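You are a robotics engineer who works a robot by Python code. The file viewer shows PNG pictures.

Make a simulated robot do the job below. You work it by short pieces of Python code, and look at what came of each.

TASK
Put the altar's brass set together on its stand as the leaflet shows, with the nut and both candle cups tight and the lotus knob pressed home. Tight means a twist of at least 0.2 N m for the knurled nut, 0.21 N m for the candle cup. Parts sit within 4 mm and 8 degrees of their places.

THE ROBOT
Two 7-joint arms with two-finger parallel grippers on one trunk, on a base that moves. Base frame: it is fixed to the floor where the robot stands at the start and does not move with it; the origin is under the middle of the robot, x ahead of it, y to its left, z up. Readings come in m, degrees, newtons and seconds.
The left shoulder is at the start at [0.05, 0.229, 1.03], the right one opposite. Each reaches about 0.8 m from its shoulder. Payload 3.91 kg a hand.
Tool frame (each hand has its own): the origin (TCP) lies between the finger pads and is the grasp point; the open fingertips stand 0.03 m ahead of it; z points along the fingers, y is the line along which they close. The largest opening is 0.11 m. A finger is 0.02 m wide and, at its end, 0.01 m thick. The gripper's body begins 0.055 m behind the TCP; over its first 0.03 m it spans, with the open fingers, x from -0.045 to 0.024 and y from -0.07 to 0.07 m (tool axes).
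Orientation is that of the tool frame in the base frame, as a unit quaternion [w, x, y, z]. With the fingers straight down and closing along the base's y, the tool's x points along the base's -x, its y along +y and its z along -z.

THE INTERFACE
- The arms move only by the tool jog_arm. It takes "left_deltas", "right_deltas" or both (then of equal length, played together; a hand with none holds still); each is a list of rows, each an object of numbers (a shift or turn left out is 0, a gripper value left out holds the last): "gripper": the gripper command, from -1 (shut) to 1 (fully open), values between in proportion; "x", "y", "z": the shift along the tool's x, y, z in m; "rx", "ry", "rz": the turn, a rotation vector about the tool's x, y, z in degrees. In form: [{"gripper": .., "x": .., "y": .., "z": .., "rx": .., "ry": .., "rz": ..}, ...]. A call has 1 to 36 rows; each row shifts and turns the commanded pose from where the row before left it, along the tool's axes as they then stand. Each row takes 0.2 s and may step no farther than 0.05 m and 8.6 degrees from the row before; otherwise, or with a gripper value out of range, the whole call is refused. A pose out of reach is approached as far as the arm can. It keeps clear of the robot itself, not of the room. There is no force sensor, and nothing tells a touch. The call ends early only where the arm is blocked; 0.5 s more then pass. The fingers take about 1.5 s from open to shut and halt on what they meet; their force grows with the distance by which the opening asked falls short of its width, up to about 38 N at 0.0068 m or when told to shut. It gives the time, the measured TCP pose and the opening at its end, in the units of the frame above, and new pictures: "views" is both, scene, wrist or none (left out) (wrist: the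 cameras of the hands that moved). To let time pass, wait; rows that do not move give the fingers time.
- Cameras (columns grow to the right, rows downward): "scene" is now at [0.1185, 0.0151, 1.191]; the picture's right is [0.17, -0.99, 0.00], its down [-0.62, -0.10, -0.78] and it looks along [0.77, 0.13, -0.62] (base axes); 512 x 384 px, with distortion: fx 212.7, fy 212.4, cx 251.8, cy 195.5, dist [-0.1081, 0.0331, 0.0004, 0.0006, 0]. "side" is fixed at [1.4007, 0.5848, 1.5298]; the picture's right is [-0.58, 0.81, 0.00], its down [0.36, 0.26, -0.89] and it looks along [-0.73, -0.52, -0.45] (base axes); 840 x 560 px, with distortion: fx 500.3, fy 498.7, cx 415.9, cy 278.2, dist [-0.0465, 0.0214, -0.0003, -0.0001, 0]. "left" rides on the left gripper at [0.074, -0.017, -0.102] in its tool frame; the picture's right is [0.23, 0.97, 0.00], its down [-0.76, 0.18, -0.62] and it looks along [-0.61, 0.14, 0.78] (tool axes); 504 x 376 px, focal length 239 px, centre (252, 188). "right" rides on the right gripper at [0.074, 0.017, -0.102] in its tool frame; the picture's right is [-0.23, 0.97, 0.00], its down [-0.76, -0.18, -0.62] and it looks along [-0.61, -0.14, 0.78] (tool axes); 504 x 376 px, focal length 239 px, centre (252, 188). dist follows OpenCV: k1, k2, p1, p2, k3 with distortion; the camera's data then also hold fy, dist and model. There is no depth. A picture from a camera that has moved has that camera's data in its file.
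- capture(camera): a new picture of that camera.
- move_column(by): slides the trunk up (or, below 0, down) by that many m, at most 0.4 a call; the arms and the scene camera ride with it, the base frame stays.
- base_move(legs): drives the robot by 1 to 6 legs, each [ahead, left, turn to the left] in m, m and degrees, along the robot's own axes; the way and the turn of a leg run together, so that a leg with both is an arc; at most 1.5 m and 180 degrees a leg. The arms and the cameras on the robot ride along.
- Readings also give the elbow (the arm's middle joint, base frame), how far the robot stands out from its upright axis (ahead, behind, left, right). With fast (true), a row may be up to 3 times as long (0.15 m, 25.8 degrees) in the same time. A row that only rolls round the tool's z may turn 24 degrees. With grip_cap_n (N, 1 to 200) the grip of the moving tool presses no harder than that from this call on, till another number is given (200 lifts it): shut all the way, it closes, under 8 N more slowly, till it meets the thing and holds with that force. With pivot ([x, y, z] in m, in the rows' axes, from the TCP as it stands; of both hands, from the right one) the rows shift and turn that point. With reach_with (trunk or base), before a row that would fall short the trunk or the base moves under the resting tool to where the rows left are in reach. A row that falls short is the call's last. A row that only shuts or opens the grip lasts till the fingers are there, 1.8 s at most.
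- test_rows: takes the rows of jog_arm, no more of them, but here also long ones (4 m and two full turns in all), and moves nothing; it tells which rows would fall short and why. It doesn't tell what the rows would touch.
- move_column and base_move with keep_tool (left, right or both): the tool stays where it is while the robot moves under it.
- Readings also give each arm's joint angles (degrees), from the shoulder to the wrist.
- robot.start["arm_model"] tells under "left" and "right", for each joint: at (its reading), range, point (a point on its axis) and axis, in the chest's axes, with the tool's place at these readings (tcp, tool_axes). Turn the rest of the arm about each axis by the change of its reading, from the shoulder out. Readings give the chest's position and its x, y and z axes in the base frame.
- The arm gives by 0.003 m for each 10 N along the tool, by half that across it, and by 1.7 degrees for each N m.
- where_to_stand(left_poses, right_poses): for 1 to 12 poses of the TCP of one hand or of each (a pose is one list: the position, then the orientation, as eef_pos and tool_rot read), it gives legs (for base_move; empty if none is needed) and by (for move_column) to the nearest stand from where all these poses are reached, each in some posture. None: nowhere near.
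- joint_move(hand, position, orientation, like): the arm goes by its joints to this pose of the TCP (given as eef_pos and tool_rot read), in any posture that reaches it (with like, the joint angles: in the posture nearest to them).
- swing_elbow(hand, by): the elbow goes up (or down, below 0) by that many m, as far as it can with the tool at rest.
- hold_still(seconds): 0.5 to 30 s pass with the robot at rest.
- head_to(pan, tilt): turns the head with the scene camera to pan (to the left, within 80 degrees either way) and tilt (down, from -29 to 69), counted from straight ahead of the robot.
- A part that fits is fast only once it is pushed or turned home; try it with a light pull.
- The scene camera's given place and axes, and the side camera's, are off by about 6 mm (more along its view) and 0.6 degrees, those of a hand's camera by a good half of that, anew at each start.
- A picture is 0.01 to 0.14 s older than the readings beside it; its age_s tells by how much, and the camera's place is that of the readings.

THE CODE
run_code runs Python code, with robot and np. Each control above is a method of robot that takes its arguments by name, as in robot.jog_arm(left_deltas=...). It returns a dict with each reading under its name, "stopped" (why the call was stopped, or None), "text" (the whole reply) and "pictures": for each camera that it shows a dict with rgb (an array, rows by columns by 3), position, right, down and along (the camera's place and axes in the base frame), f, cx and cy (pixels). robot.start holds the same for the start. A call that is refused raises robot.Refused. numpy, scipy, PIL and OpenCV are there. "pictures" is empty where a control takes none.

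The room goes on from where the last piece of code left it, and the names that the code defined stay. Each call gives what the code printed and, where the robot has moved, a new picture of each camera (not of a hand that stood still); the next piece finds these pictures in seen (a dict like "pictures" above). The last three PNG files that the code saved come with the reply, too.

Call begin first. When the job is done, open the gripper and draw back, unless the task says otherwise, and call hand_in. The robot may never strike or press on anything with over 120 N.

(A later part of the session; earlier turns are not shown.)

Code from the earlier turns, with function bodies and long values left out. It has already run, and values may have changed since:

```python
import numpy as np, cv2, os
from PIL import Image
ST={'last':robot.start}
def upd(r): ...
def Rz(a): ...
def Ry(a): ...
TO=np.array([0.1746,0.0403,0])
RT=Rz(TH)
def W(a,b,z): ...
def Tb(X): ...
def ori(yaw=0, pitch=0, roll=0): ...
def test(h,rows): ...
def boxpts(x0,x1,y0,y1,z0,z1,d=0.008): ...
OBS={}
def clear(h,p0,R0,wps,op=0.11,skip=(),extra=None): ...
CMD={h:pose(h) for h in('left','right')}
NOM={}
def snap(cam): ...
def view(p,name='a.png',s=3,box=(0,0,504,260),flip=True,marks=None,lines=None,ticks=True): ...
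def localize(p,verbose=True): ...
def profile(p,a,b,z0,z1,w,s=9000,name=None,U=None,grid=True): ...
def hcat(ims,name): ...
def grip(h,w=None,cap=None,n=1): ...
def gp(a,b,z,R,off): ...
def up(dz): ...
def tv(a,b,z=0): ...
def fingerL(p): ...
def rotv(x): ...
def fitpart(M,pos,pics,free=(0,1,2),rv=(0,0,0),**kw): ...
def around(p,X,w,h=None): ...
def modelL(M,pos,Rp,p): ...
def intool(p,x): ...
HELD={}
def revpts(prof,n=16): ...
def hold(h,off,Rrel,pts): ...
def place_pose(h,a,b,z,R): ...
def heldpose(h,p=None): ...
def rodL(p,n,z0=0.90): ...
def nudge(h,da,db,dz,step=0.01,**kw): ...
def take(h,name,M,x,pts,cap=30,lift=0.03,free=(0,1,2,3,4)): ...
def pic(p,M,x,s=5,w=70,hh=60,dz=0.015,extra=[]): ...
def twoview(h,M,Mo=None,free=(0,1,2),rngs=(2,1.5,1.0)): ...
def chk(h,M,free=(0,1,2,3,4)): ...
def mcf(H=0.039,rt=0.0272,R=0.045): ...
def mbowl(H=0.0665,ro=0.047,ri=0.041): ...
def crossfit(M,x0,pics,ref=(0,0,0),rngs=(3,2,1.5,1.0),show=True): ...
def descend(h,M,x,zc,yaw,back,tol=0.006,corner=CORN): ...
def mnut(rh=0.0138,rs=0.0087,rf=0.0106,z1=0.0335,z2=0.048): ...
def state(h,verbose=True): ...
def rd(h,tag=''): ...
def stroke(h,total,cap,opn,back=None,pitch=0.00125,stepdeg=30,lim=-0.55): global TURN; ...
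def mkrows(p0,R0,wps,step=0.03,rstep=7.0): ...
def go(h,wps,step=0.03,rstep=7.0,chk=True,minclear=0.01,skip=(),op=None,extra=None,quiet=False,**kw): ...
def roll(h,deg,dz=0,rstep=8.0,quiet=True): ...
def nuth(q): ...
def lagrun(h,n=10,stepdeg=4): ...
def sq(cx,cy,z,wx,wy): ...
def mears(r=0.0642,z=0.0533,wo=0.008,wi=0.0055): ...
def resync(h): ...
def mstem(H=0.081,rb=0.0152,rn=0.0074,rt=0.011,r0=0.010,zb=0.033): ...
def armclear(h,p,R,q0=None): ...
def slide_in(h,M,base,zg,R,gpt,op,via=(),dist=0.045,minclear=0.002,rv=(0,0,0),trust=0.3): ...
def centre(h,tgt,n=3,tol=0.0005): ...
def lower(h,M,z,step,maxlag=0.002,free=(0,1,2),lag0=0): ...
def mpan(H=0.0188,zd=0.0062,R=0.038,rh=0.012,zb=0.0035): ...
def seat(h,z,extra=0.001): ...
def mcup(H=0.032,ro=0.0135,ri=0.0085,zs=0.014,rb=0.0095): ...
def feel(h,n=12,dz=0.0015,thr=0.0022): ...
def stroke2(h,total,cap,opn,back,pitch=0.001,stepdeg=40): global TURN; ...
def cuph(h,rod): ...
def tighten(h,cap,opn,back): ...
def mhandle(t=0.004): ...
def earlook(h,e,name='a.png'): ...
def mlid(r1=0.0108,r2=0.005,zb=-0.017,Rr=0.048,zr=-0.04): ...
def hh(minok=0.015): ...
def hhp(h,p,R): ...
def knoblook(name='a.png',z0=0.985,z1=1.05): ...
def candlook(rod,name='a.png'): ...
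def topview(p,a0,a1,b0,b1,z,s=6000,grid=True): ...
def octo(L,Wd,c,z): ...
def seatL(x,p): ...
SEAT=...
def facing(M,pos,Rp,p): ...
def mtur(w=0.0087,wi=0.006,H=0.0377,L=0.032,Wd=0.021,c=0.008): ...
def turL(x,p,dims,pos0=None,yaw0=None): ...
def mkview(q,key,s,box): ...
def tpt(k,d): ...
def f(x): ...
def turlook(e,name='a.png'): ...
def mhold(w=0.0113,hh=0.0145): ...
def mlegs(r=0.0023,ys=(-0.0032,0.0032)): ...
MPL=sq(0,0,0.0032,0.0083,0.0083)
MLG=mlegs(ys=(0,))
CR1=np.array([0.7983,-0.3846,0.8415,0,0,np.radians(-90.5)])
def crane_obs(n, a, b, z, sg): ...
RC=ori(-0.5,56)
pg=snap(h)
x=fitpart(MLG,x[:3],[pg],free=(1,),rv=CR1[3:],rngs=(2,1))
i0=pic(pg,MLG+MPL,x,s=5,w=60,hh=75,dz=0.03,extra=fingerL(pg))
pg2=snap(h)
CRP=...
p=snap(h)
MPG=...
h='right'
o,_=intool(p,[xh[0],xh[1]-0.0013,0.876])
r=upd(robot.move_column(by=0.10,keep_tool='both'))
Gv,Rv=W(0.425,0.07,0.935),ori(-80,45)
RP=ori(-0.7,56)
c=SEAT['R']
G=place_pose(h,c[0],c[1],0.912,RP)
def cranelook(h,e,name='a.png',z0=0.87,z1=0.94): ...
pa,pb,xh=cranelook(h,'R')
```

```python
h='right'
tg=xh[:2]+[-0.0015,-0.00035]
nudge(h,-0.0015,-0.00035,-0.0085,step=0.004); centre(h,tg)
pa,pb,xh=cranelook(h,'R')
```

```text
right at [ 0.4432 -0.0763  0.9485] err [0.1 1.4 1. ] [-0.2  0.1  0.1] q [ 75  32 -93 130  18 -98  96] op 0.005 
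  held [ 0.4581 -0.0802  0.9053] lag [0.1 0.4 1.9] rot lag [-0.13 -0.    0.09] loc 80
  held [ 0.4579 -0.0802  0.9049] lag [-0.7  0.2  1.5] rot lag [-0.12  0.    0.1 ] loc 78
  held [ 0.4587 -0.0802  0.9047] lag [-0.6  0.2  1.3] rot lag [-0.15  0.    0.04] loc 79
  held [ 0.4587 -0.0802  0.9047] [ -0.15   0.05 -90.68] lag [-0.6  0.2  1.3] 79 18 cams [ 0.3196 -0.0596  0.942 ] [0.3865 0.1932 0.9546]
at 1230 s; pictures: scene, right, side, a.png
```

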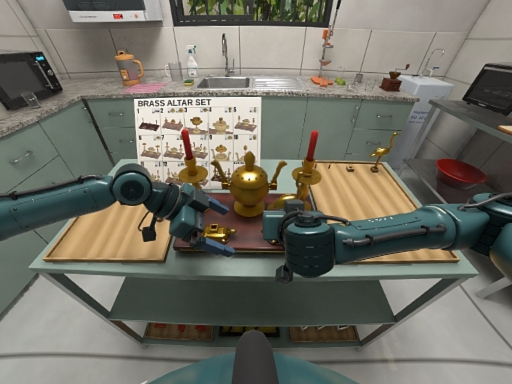

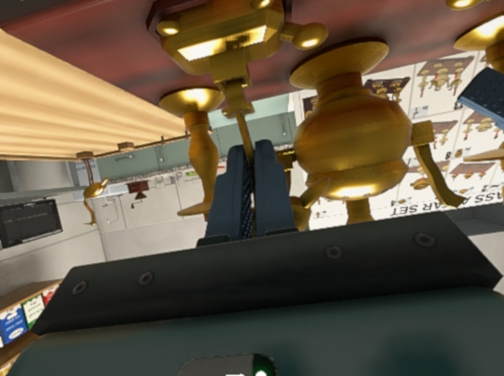

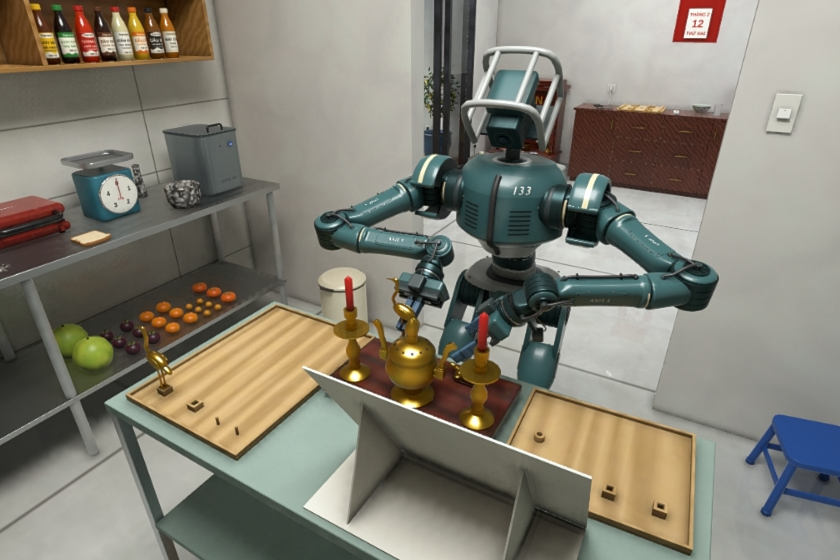

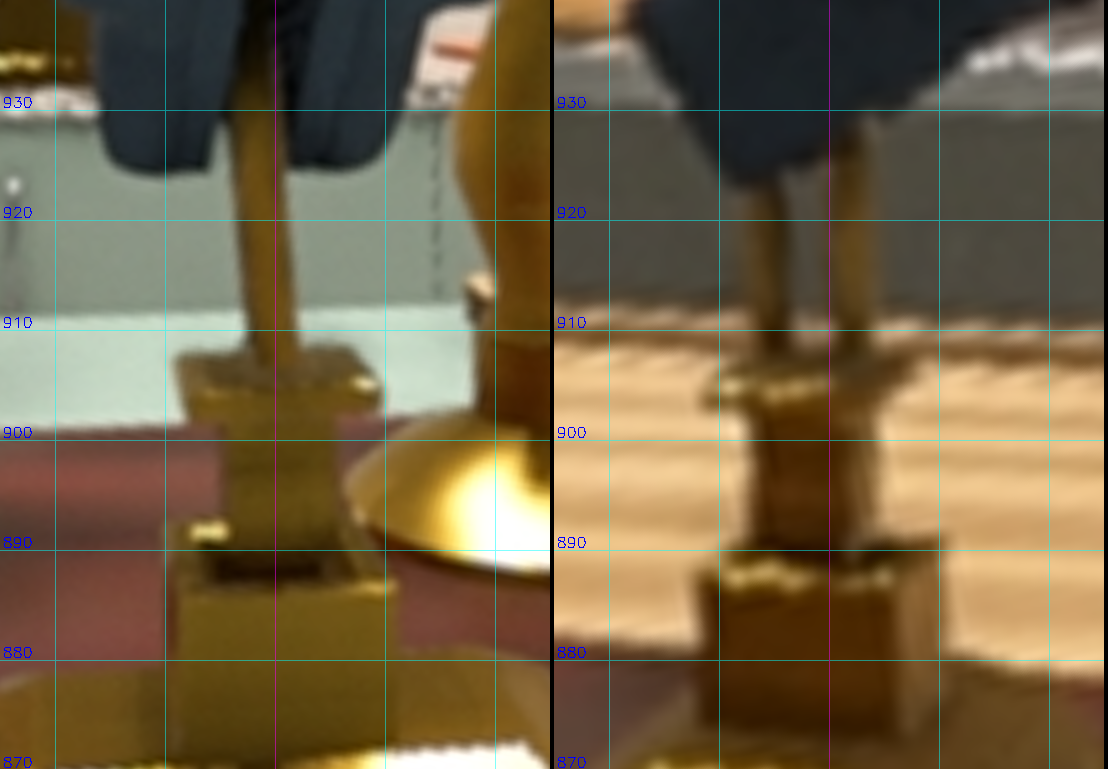

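```python
h='right'
nudge(h,-0.0008,0,0,quiet=True)
feel(h,n=14,dz=0.0015,thr=0.002)
pa,pb,xh=cranelook(h,'R')
```

```text
feel [(903.8, 0.9), (902.0, 0.5), (900.4, 0.4), (898.5, -0.1), (896.9, -0.3), (896.3, 0.5), (894.7, 0.5), (894.7, 1.9), (892.3, 0.9), (890.9, 1.0), (890.8, 2.3)] xy [ 0.4586 -0.0805] rot lag [ 0.02  0.04 -0.24]
  held [ 0.4586 -0.0805  0.8908] [  0.03   0.08 -90.97] lag [ 0.3 -0.1  3.2] 69 19 cams [ 0.3197 -0.0594  0.9282] [0.3864 0.1931 0.9546]
at 1237 s; pictures: scene, right, side, a.png
```

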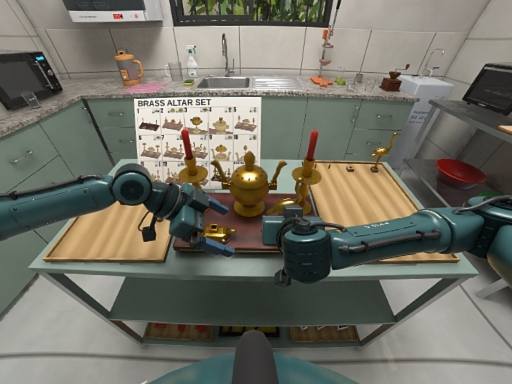

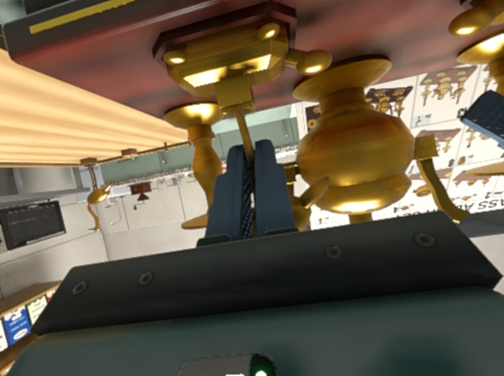

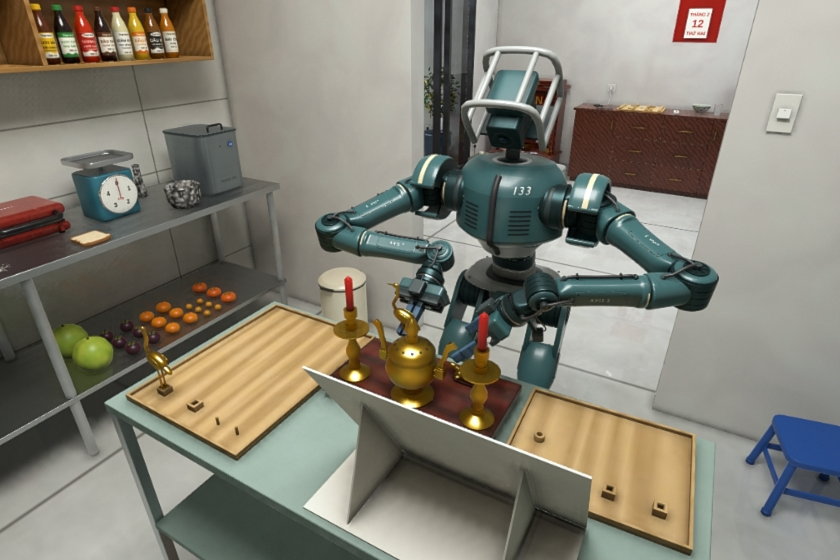

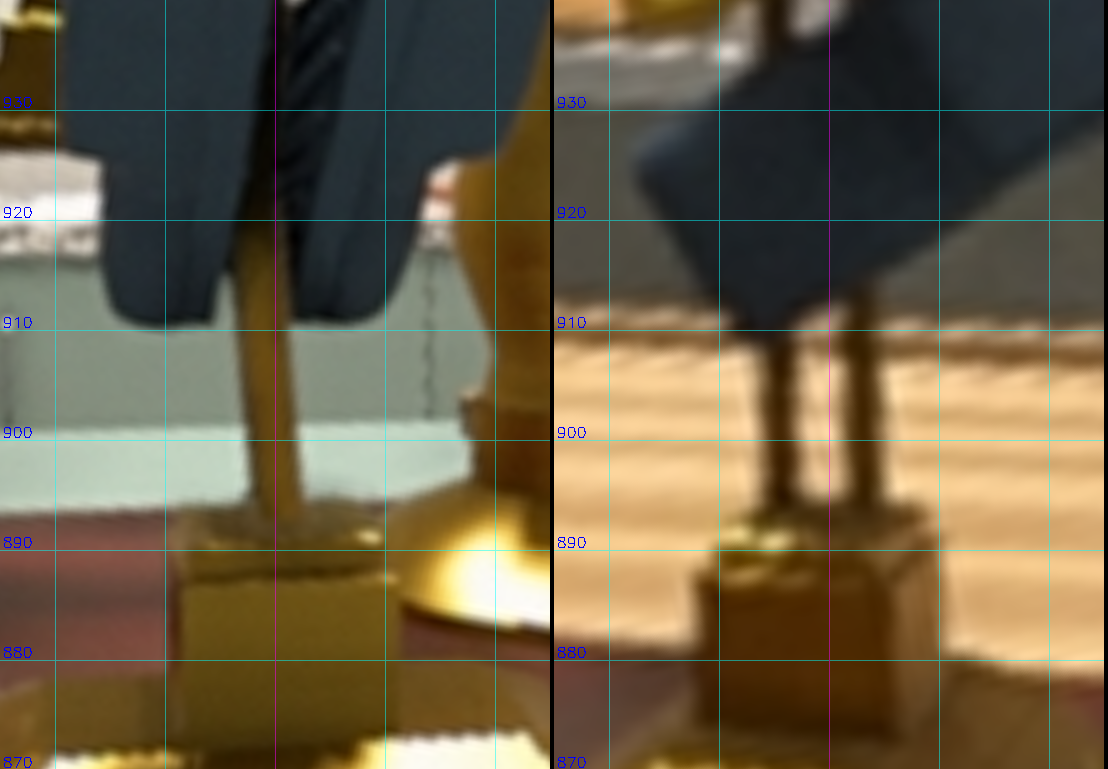

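```python
h='right'
nudge(h,0,0,0.002,step=0.001); grip(h,0.02)
nudge(h,-0.035,0,0,step=0.007)
CRR=np.array([0.4596,-0.0805,0.8900])
crane_obs('craneR',*CRR,-1)
go(h,[(CMD[h][0]+tv(-0.01,0,0.05),ori(0,56))],minclear=0.008,step=0.015)
grip(h,0.11)
pa=snap(h); localize(pa)
go('left',[(W(0.43,0.06,0.99),ori(-82,50))],minclear=0.008); print(hh())
pb=snap('left'); localize(pb)
hcat([profile(pa,CRR[0],CRR[1],0.88,1.05,0.06,s=5500,U=(0,-1,0)),profile(pb,CRR[0],CRR[1],0.88,1.05,0.04,s=5500,U=(-1,0,0))],'a.png'); print(Tb(pa['position']),Tb(pb['position']))
```

```text
right at [ 0.4437 -0.0772  0.9349] err [0.1 0.3 1.3] [ 0.  -0.  -0.3] q [ 74  31 -95 129  16 -97  97] op 0.005 
right opening 0.0198
right at [ 0.4092 -0.0766  0.934 ] err [0.7 0.9 0.4] [-0.1  0.1 -0.4] q [  73   30  -97  135   14 -104  100] op 0.0198 
right at [ 0.3969 -0.0773  0.986 ] err [-1.6  0.2  2.4] [0.1 0.1 0. ] q [  77   30  -90  140   22 -108   98] op 0.0198 (0.0099, 'craneR_body2', 0.5)
right opening 0.1098
  loc 522 n 57 d mm [ 0.63 -0.67 -0.54] deg [-0.03  0.02 -0.19] sd [0.22 0.2  0.28] res 0.06 true-cmd [-1.1  -0.3   1.43]
left at [0.4298 0.0639 0.9889] err [-0.2  3.9 -1.1] [ 0.4 -0.1 -0.1] q [ 76  52 -77 115 103 -49 -27] op 0.1098 (0.0249, 'turL', 0.0)
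0.028
  loc 523 no leaflet 5
[ 0.273  -0.0617  0.9785] [0.3936 0.1877 0.9979]
at 1243 s; pictures: scene, right, left, side, a.png
```

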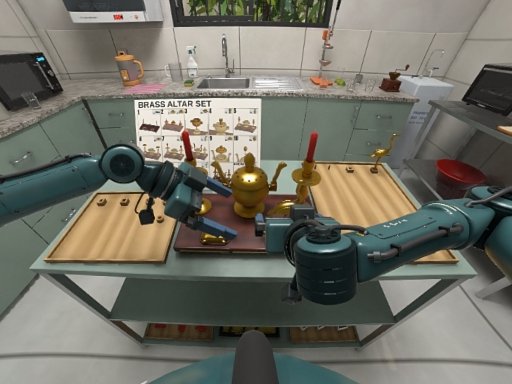

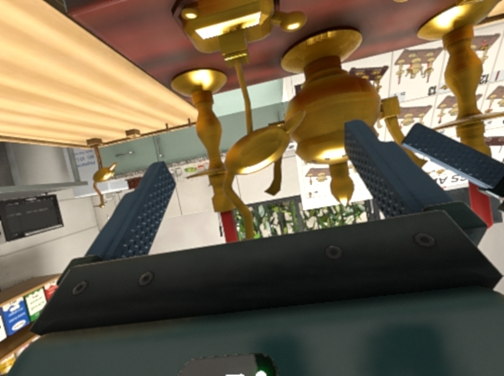

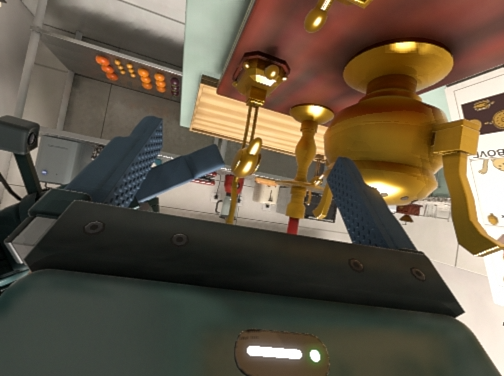

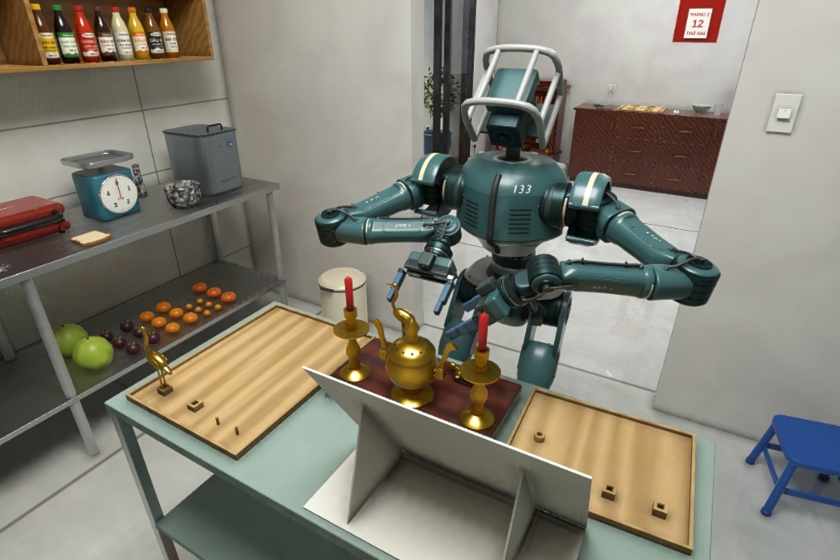

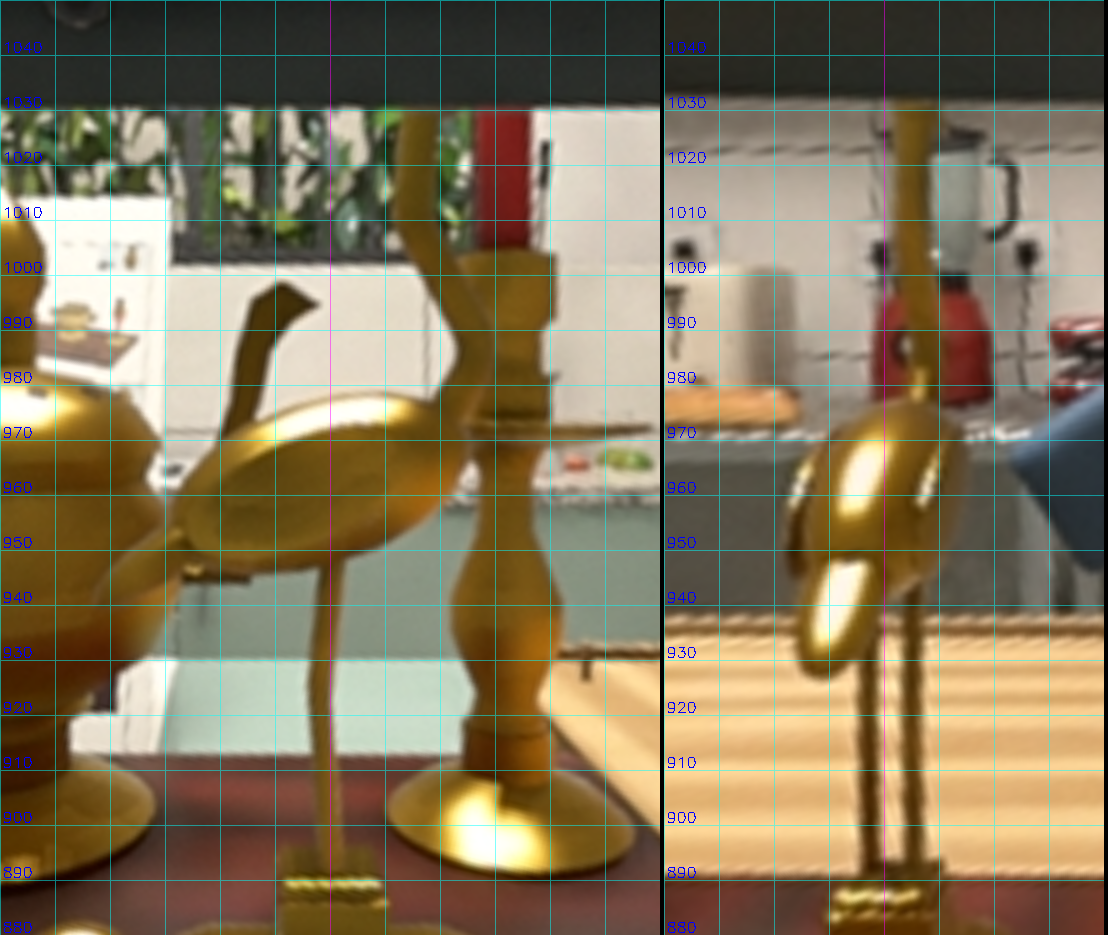

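```python
go('left',[(W(0.42,0.24,1.0),ori(-60,48))],minclear=0.008)
h='right'
RB=ori(-90.7,25); GP2=np.array([0,0,0.02])
G=gp(CRR[0],CRR[1]+0.003,0.9615,RB,GP2)
print(clear(h,G-RB[:,2]*0.07,RB,[(G,RB)],0.05,skip=('craneR_body','craneR_tail')))
wps=[(W(0.40,-0.07,1.08),ori(-10,35)),(W(0.42,-0.04,1.09),ori(-55,25)),(G-RB[:,2]*0.11,RB),(G-RB[:,2]*0.065,RB,0.015)]
print(test(h,mkrows(*CMD[h],[w[:2] for w in wps],0.3,60)))
grip(h,0.05)
go(h,wps,minclear=0.01)
print(Tb(np.array(ST['last']['right_elbow'])),ST['last']['chest position'])
p=snap(h); localize(p)
def ell(c,ax,tilt,n=40):
    # outline points of an ellipsoid seen from a camera are approximated by its three principal sections
    t=np.linspace(0,2*np.pi,n); Rr=Ry(-tilt); out=[]
    for i,j in((0,1),(0,2),(1,2)):
        P3=np.zeros((n,3)); P3[:,i]=ax[i]*np.cos(t); P3[:,j]=ax[j]*np.sin(t); out.append(P3@Rr.T+c)
    return out
def craneL(x):
    Rp=rotv(x[3:]); return [(o@Rp.T+x[:3])@RT.T+TO for o in ell(np.array([-0.001,0,0.072]),(0.028,0.015,0.0135),22)[::2]]
xc=np.array([*CRR,0,0,np.radians(-90.7)])
Image.fromarray(pic(p,MLG+MPL,xc,s=5,w=80,hh=85,dz=0.055,extra=fingerL(p)+craneL(xc))).save('a.png')
```

```text
left at [0.4204 0.2418 1.0011] err [0.3 1.8 1.1] [-0.1  0.  -0.2] q [ 70  84 -71 122 110 -47 -30] op 0.1098 (0.0295, 'lidC_b', 0.0)
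(0.0098, 'craneR_neck', 1.0)
every row is in reach
right opening 0.0498
right at [ 0.4594 -0.0436  1.0407] err [-0.6 -2.   2.1] [-0.1  0.2  0.1] q [ 120    2 -117   79  116  -97  156] op 0.0498 (0.0169, 'craneR_body2', 0.0)
[ 0.3203 -0.2202  1.2841] [0.1741, 0.0394, 1.1334]
  loc 524 no leaflet 0
at 1251 s; pictures: scene, right, left, side, a.png
```

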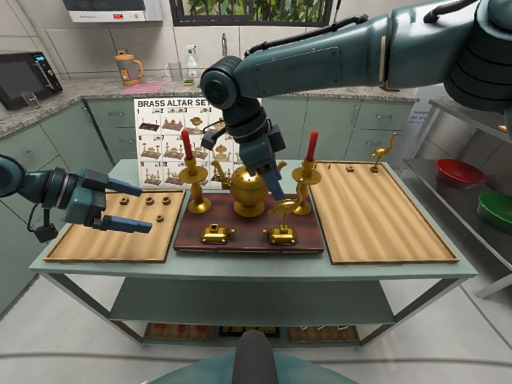

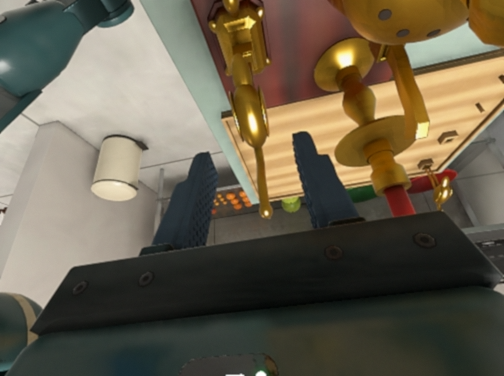

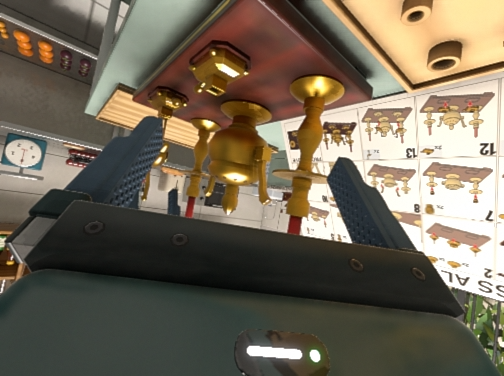

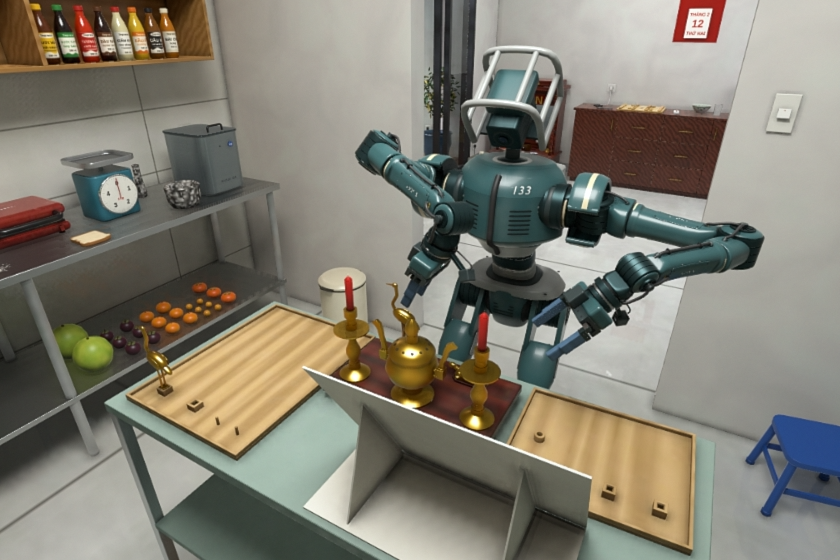

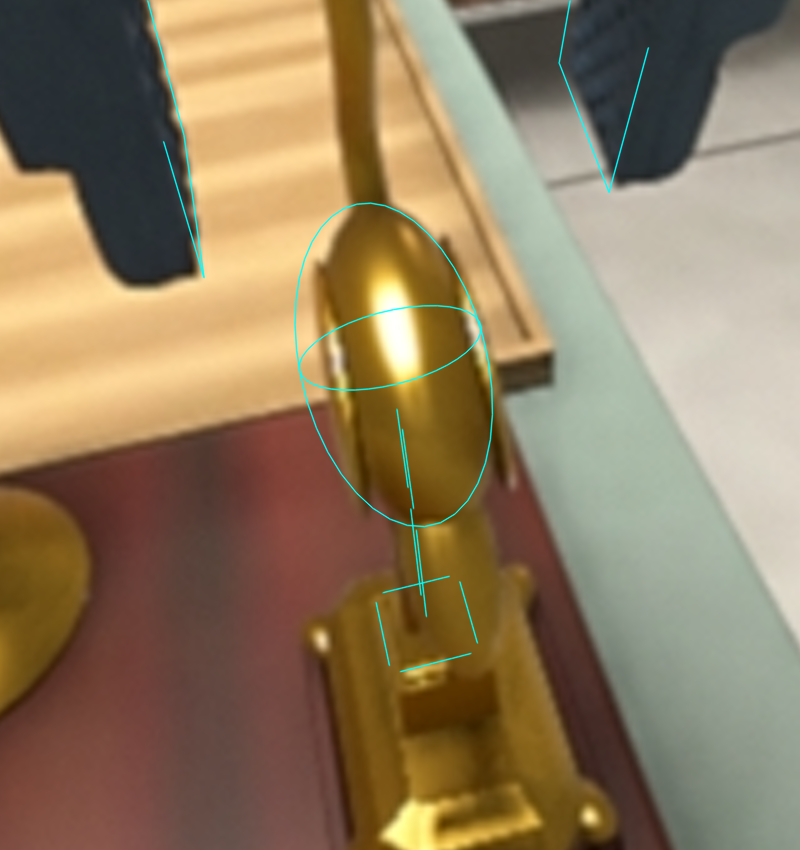

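```python
h='right'
nudge(h,-0.002,0.0005,0)
go(h,[(CMD[h][0]+RB[:,2]*0.065,RB)],step=0.008,minclear=0.003,skip=('craneR_body','craneR_tail'))
p=snap(h); localize(p); print(Tb(p['T'][0]+p['T'][1]@GP2))
xc[0]=0.4580
Image.fromarray(pic(p,MLG+MPL,xc,s=4,w=90,hh=105,dz=0.055,extra=fingerL(p)+craneL(xc))).save('a.png')
q=snap('left'); 
sc=snap('scene'); Image.fromarray(cv2.resize(np.asarray(sc['rgb'])[150:260,230:340].astype(np.uint8),None,fx=7,fy=7,interpolation=cv2.INTER_CUBIC)).save('b.png')
```

```text
right at [ 0.4586 -0.0414  1.0397] err [ 0.6 -0.2  1.1] [-0.1  0.2 -0.5] q [ 120    1 -116   78  116  -98  156] op 0.0498 
right at [ 0.4585 -0.068   0.9807] err [0.8 0.6 1. ] [-0.1  0.2 -0.4] q [ 116    5 -121   85  112  -90  159] op 0.0498 (0.0101, 'craneR_neck', 1.0)
  loc 525 no leaflet 0
[ 0.4582 -0.0765  0.9626]
at 1254 s; pictures: scene, right, side, a.png, b.png
```

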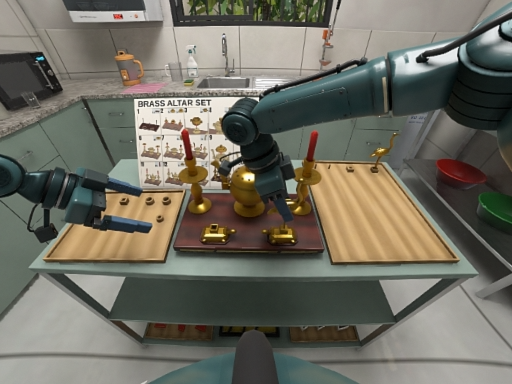

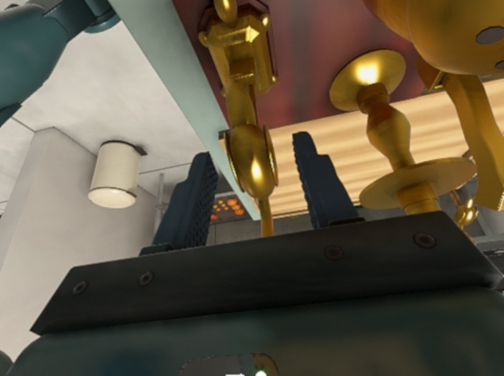

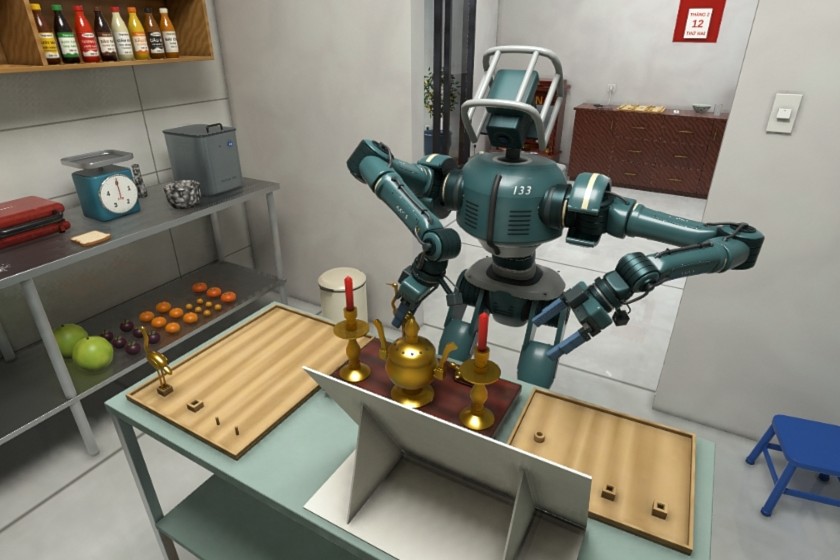

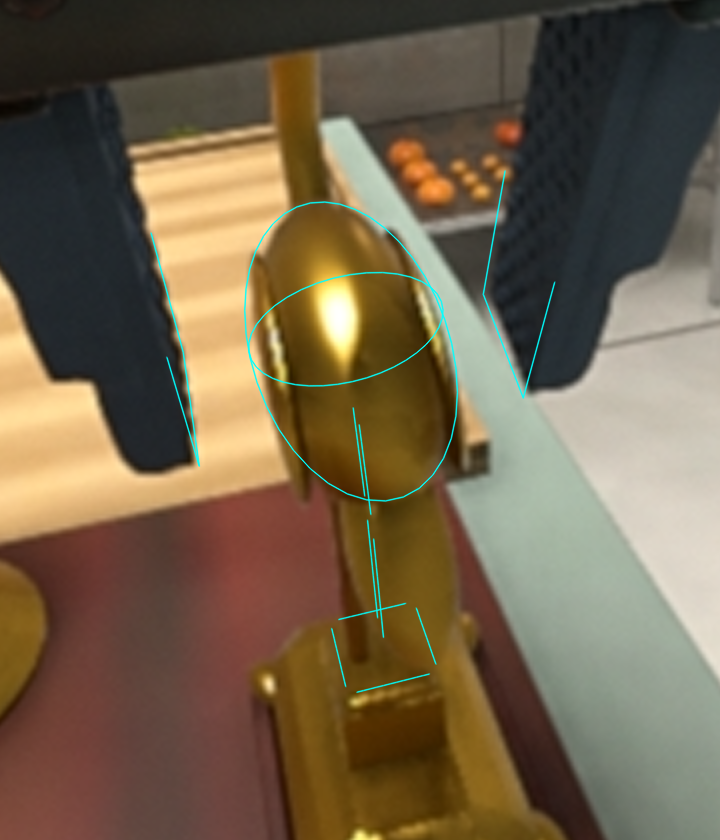

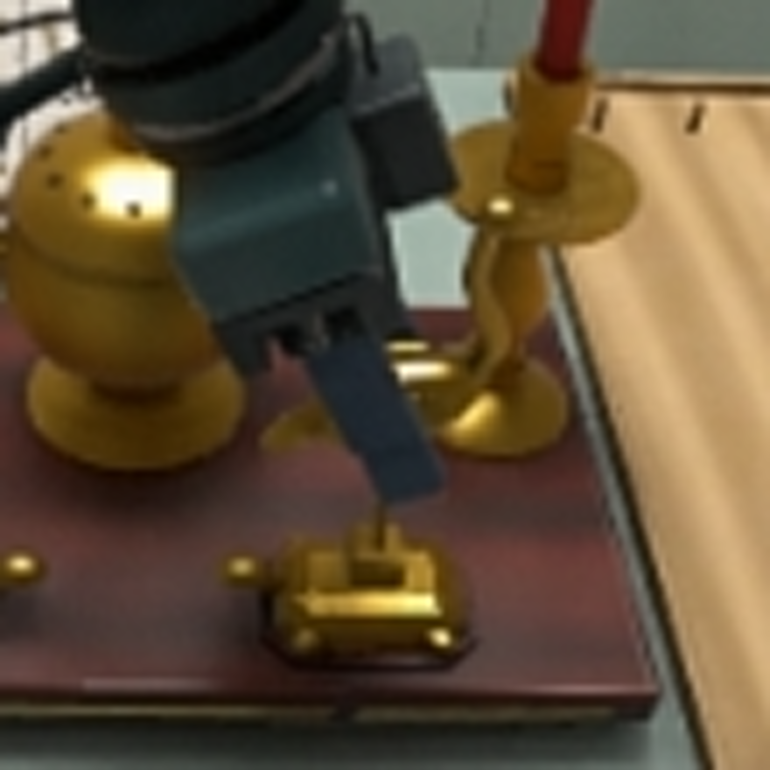

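```python
h='right'
nudge(h,-0.0007,-0.001,0,quiet=True)
grip(h,None,cap=6); grip(h,None,cap=28)
pg=snap(h); Tg=pg['T']; o=Tg[1].T@(W(0.4578,CRR[1],0.890)-Tg[0]); print(o); o[1]=0
hold(h,o,RB.T@RT@Rz(-90.7),CRP)
for k in [k for k in OBS if k.startswith('craneR')]: OBS.pop(k)
nudge(h,0,0,0.006,step=0.0015); p1_=snap(h)
nudge(h,0,0,0.02,step=0.003)
p=snap(h); xh=heldpose(h,p); print(xh[:3],np.degrees(xh[3:]))
hcat([pic(q,MPL+MPG,heldpose(h,q),s=4,w=55,hh=105,dz=0.045) for q in(pg,p1_,p)],'a.png')
```

```text
right opening 0.0253
right opening 0.0252
[0.0278 0.0011 0.0866]
right at [ 0.4562 -0.0694  0.9864] err [-0.7  0.2  0.8] [-0.1  0.2 -0.4] q [ 117    5 -121   85  112  -91  159] op 0.0252 
right at [ 0.4581 -0.0692  1.0074] err [1.2 0.3 1.8] [-0.1  0.2 -0.4] q [ 118    6 -119   84  113  -93  158] op 0.0252 
[ 0.4575 -0.0807  0.9172] [ -0.0837   0.2758 -91.0632]
at 1261 s; pictures: scene, right, side, a.png
```

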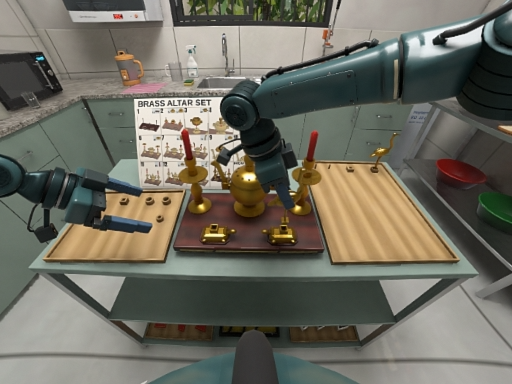

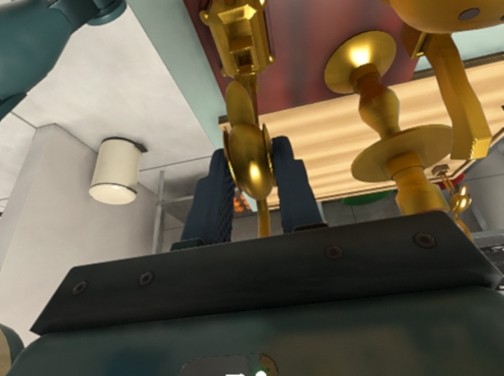

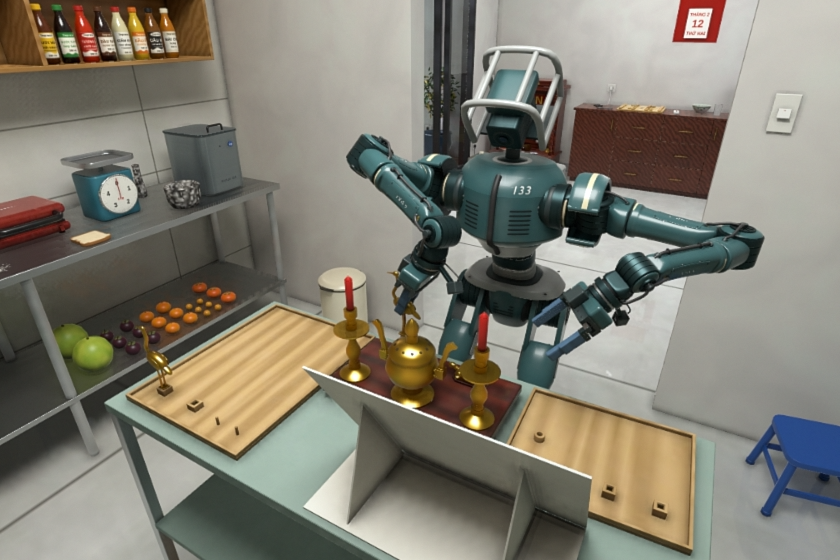

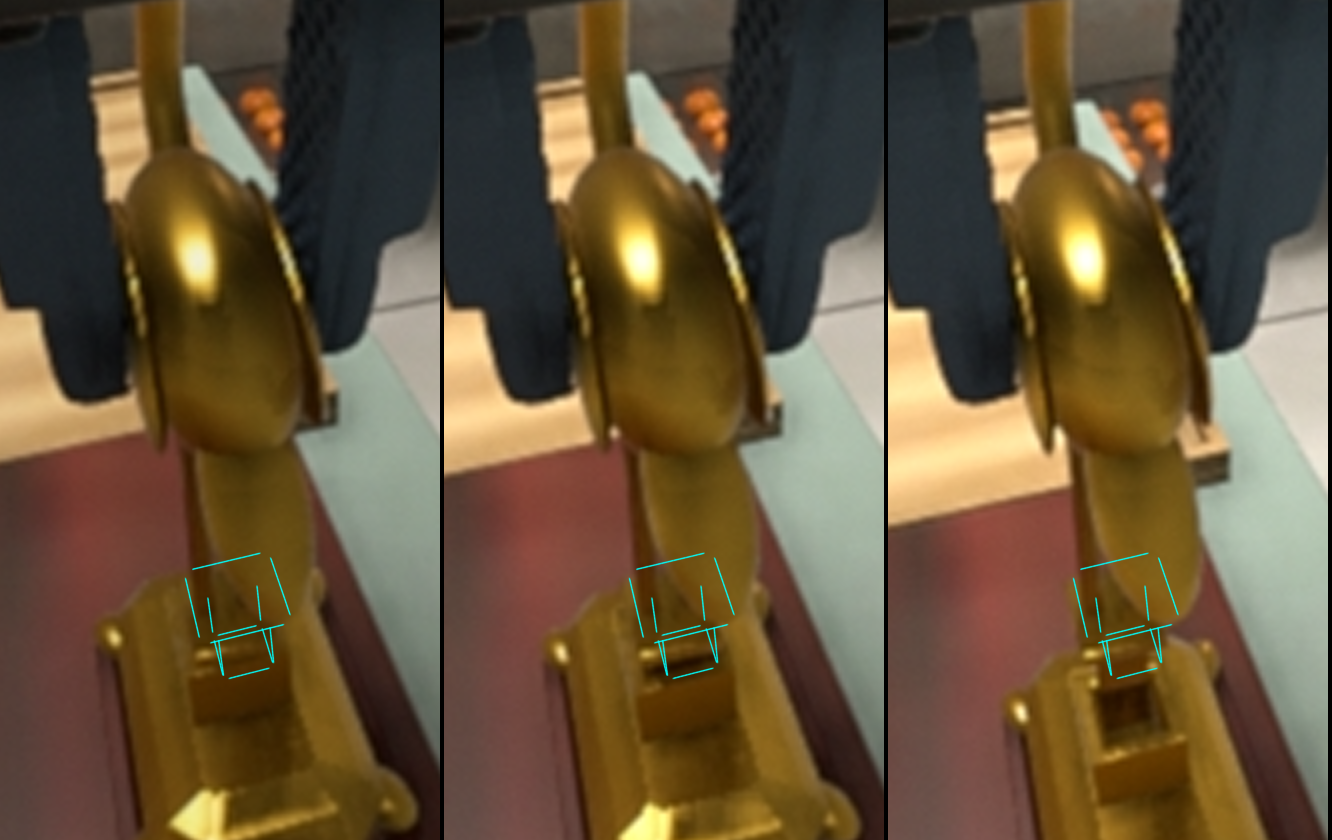

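```python
h='right'; c=SEAT['R']
wps=[]
for i in range(1,13):
    R=ori(-90.7+15*i,25); wps.append((place_pose(h,0.445,c[1],0.925,R),R))
RP=ori(89.3,25)
wps.append((place_pose(h,0.4583,c[1],0.912,RP),RP,0.008))
print(test(h,mkrows(*CMD[h],[w[:2] for w in wps],0.3,60)))
go(h,wps,rstep=6,extra=HELD[h]['ex'],minclear=0.005)
print(Tb(np.array(ST['last']['right_elbow'])))
for Gv,Rv in[(W(0.385,-0.03,0.925),ori(-22,52)),(W(0.39,-0.02,0.925),ori(-30,50)),(W(0.375,-0.04,0.92),ori(-15,52))]:
    print(armclear('left',Gv,Rv,q0=[70,30,-90,128,25,-90,80]),hhp('left',Gv,Rv),clear('left',Gv,Rv,[(Gv,Rv)]),Tb(Gv+Rv@NOM['left'][0]))
```

```text
every row is in reach
right at [ 0.4582 -0.0921  1.0018] err [-0.  -0.7 -0.4] [ 0.1  0.2 -0.4] q [ 106   41 -103  102  115  -64  -34] op 0.0252 (0.0075, 'turR', 13.0)
[ 0.2889 -0.4222  1.1942]
(array([ 68,  20, -92, 130,  16, -91,  84]), np.float64(0.0), [(np.float64(0.13), 'table'), (np.float64(0.14), 'table')]) 0.071 (0.0352, 'turL_h', 0.0) [0.2626 0.0012 0.929 ]
(array([ 70,  26, -91, 131,  22, -81,  76]), np.float64(0.0), [(np.float64(0.142), 'table'), (np.float64(0.152), 'table')]) 0.074 (0.0247, 'turL_h', 0.0) [0.2733 0.0278 0.9333]
(array([  67,   13,  -93,  127,   14, -101,   90]), np.float64(0.0), [(np.float64(0.118), 'table'), (np.float64(0.128), 'table')]) 0.076 (0.0412, 'stand', 1.0) [ 0.2497 -0.0239  0.924 ]
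at 1270 s; pictures: scene, right, side
```

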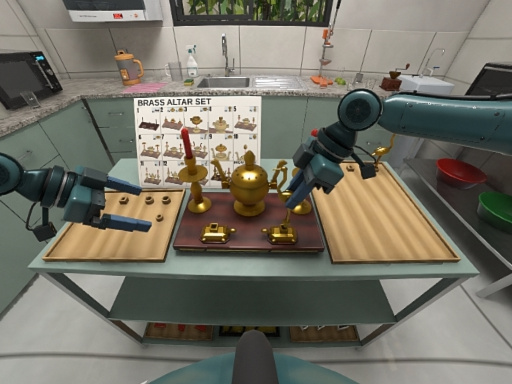

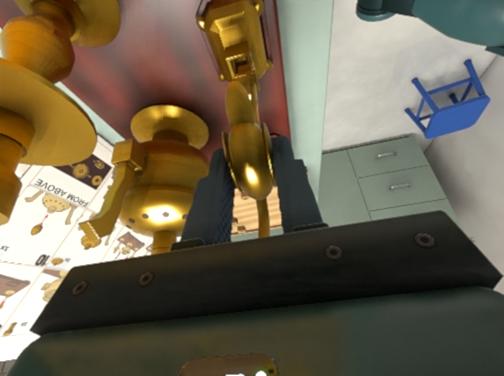

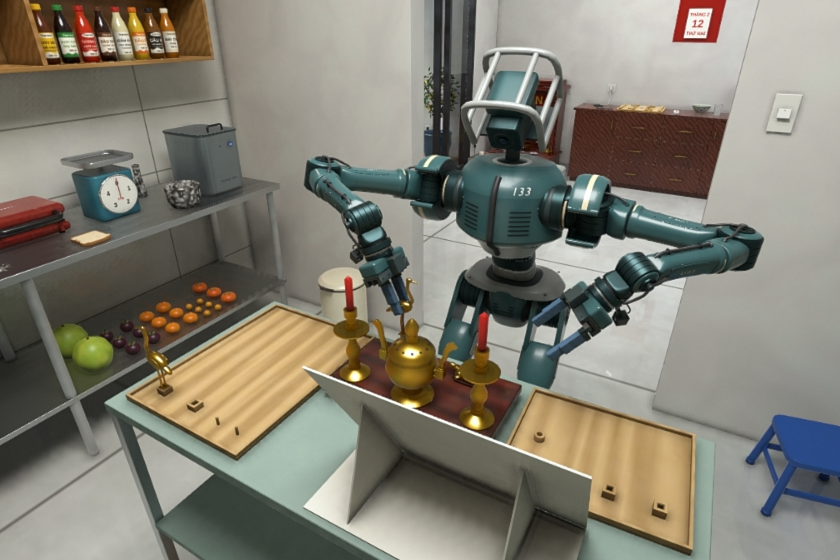

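```python
h='right'
crane_obs('tmp',0.4583,c[1],0.912,1)
Gv,Rv=W(0.39,-0.045,0.925),ori(-14,52); print(hhp('left',Gv,Rv))
go('left',[(W(0.39,0.15,0.95),ori(-35,52)),(W(0.385,0.03,0.935),ori(-20,52)),(Gv,Rv)],minclear=0.01)
for k in [k for k in OBS if k.startswith('tmp')]: OBS.pop(k)
pa,pb,xh=cranelook(h,'R')
hcat([profile(pb,0.4583,c[1],0.87,1.0,0.05,s=6500,U=(0,-1,0)),view(pa,None,s=10,box=around(pa,W(0.4583,c[1],0.897),30,42))],'b.png')
```

```text
0.061
Traceback (most recent call last):
  File "code180", line 5, in <module>
    go('left',[(W(0.39,0.15,0.95),ori(-35,52)),(W(0.385,0.03,0.935),ori(-20,52)),(Gv,Rv)],minclear=0.01)
    ~~^^^^^^^^^^^^^^^^^^^^^^^^^^^^^^^^^^^^^^^^^^^^^^^^^^^^^^^^^^^^^^^^^^^^^^^^^^^^^^^^^^^^^^^^^^^^^^^^^^
  File "code61", line 23, in go
    if not t.startswith('every row is in reach'): raise RuntimeError('unreachable: '+t)
                                                  ^^^^^^^^^^^^^^^^^^^^^^^^^^^^^^^^^^^^^
RuntimeError: unreachable: left hand would fall short: row 5 (row 5: joint 4 at its end (1 is at the shoulder); short by 0.013 m and 2.0 degrees; another posture of the arm reaches the last pose; with reach_with the robot looks for a place from which the rows are in reach)
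at 1270 s; pictures: scene, side
```

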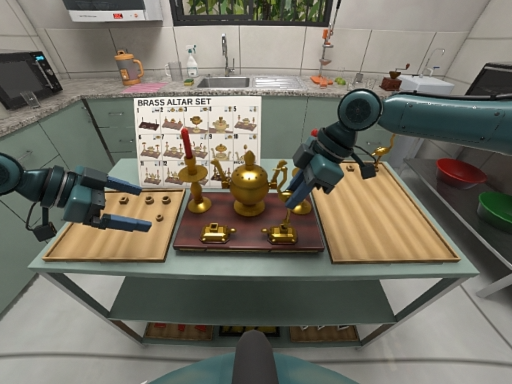

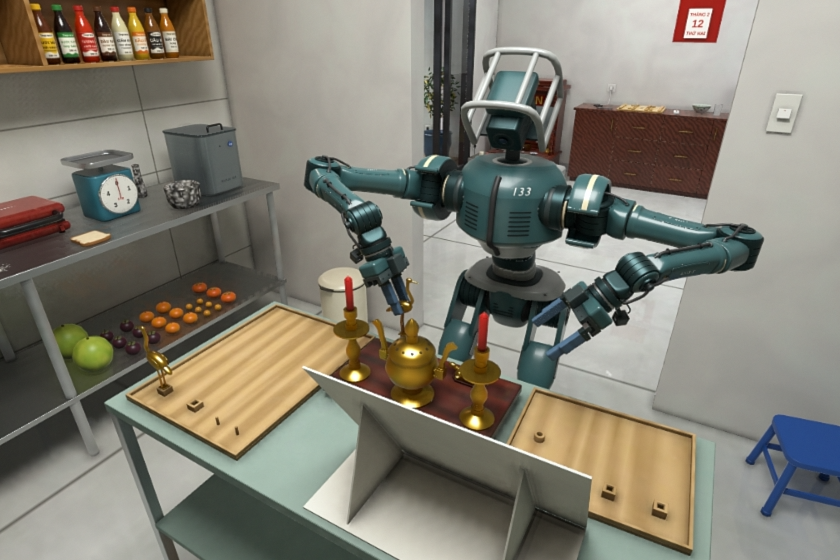

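```python
h='right'
Gv,Rv=W(0.395,-0.04,0.925),ori(-18,52)
go('left',[(W(0.42,0.14,0.97),ori(-55,48)),(W(0.41,0.03,0.95),ori(-35,50)),(Gv,Rv)],minclear=0.008); print(hh())
for k in [k for k in OBS if k.startswith('tmp')]: OBS.pop(k)
pa,pb,xh=cranelook(h,'R')
hcat([profile(pb,0.4583,c[1],0.87,1.0,0.05,s=6500,U=(0,-1,0)),view(pa,None,s=10,box=around(pa,W(0.4583,c[1],0.897),30,42))],'b.png')
```

```text
left at [ 0.3935 -0.0394  0.9267] err [-1.5  0.6  1.7] [ 0.1 -0.   0.1] q [ 61  16 -86 126  12 -96  79] op 0.1098 (0.0265, 'turL_h', 2.67)
0.059
  held [ 0.4581 -0.0814  0.9129] [-0.06  0.24 88.9 ] lag [ 0.  -1.2  1. ] 36 47 cams [ 0.4402 -0.2024  1.0616] [ 0.2659 -0.0183  0.9307]
at 1272 s; pictures: scene, left, side, a.png, b.png
```

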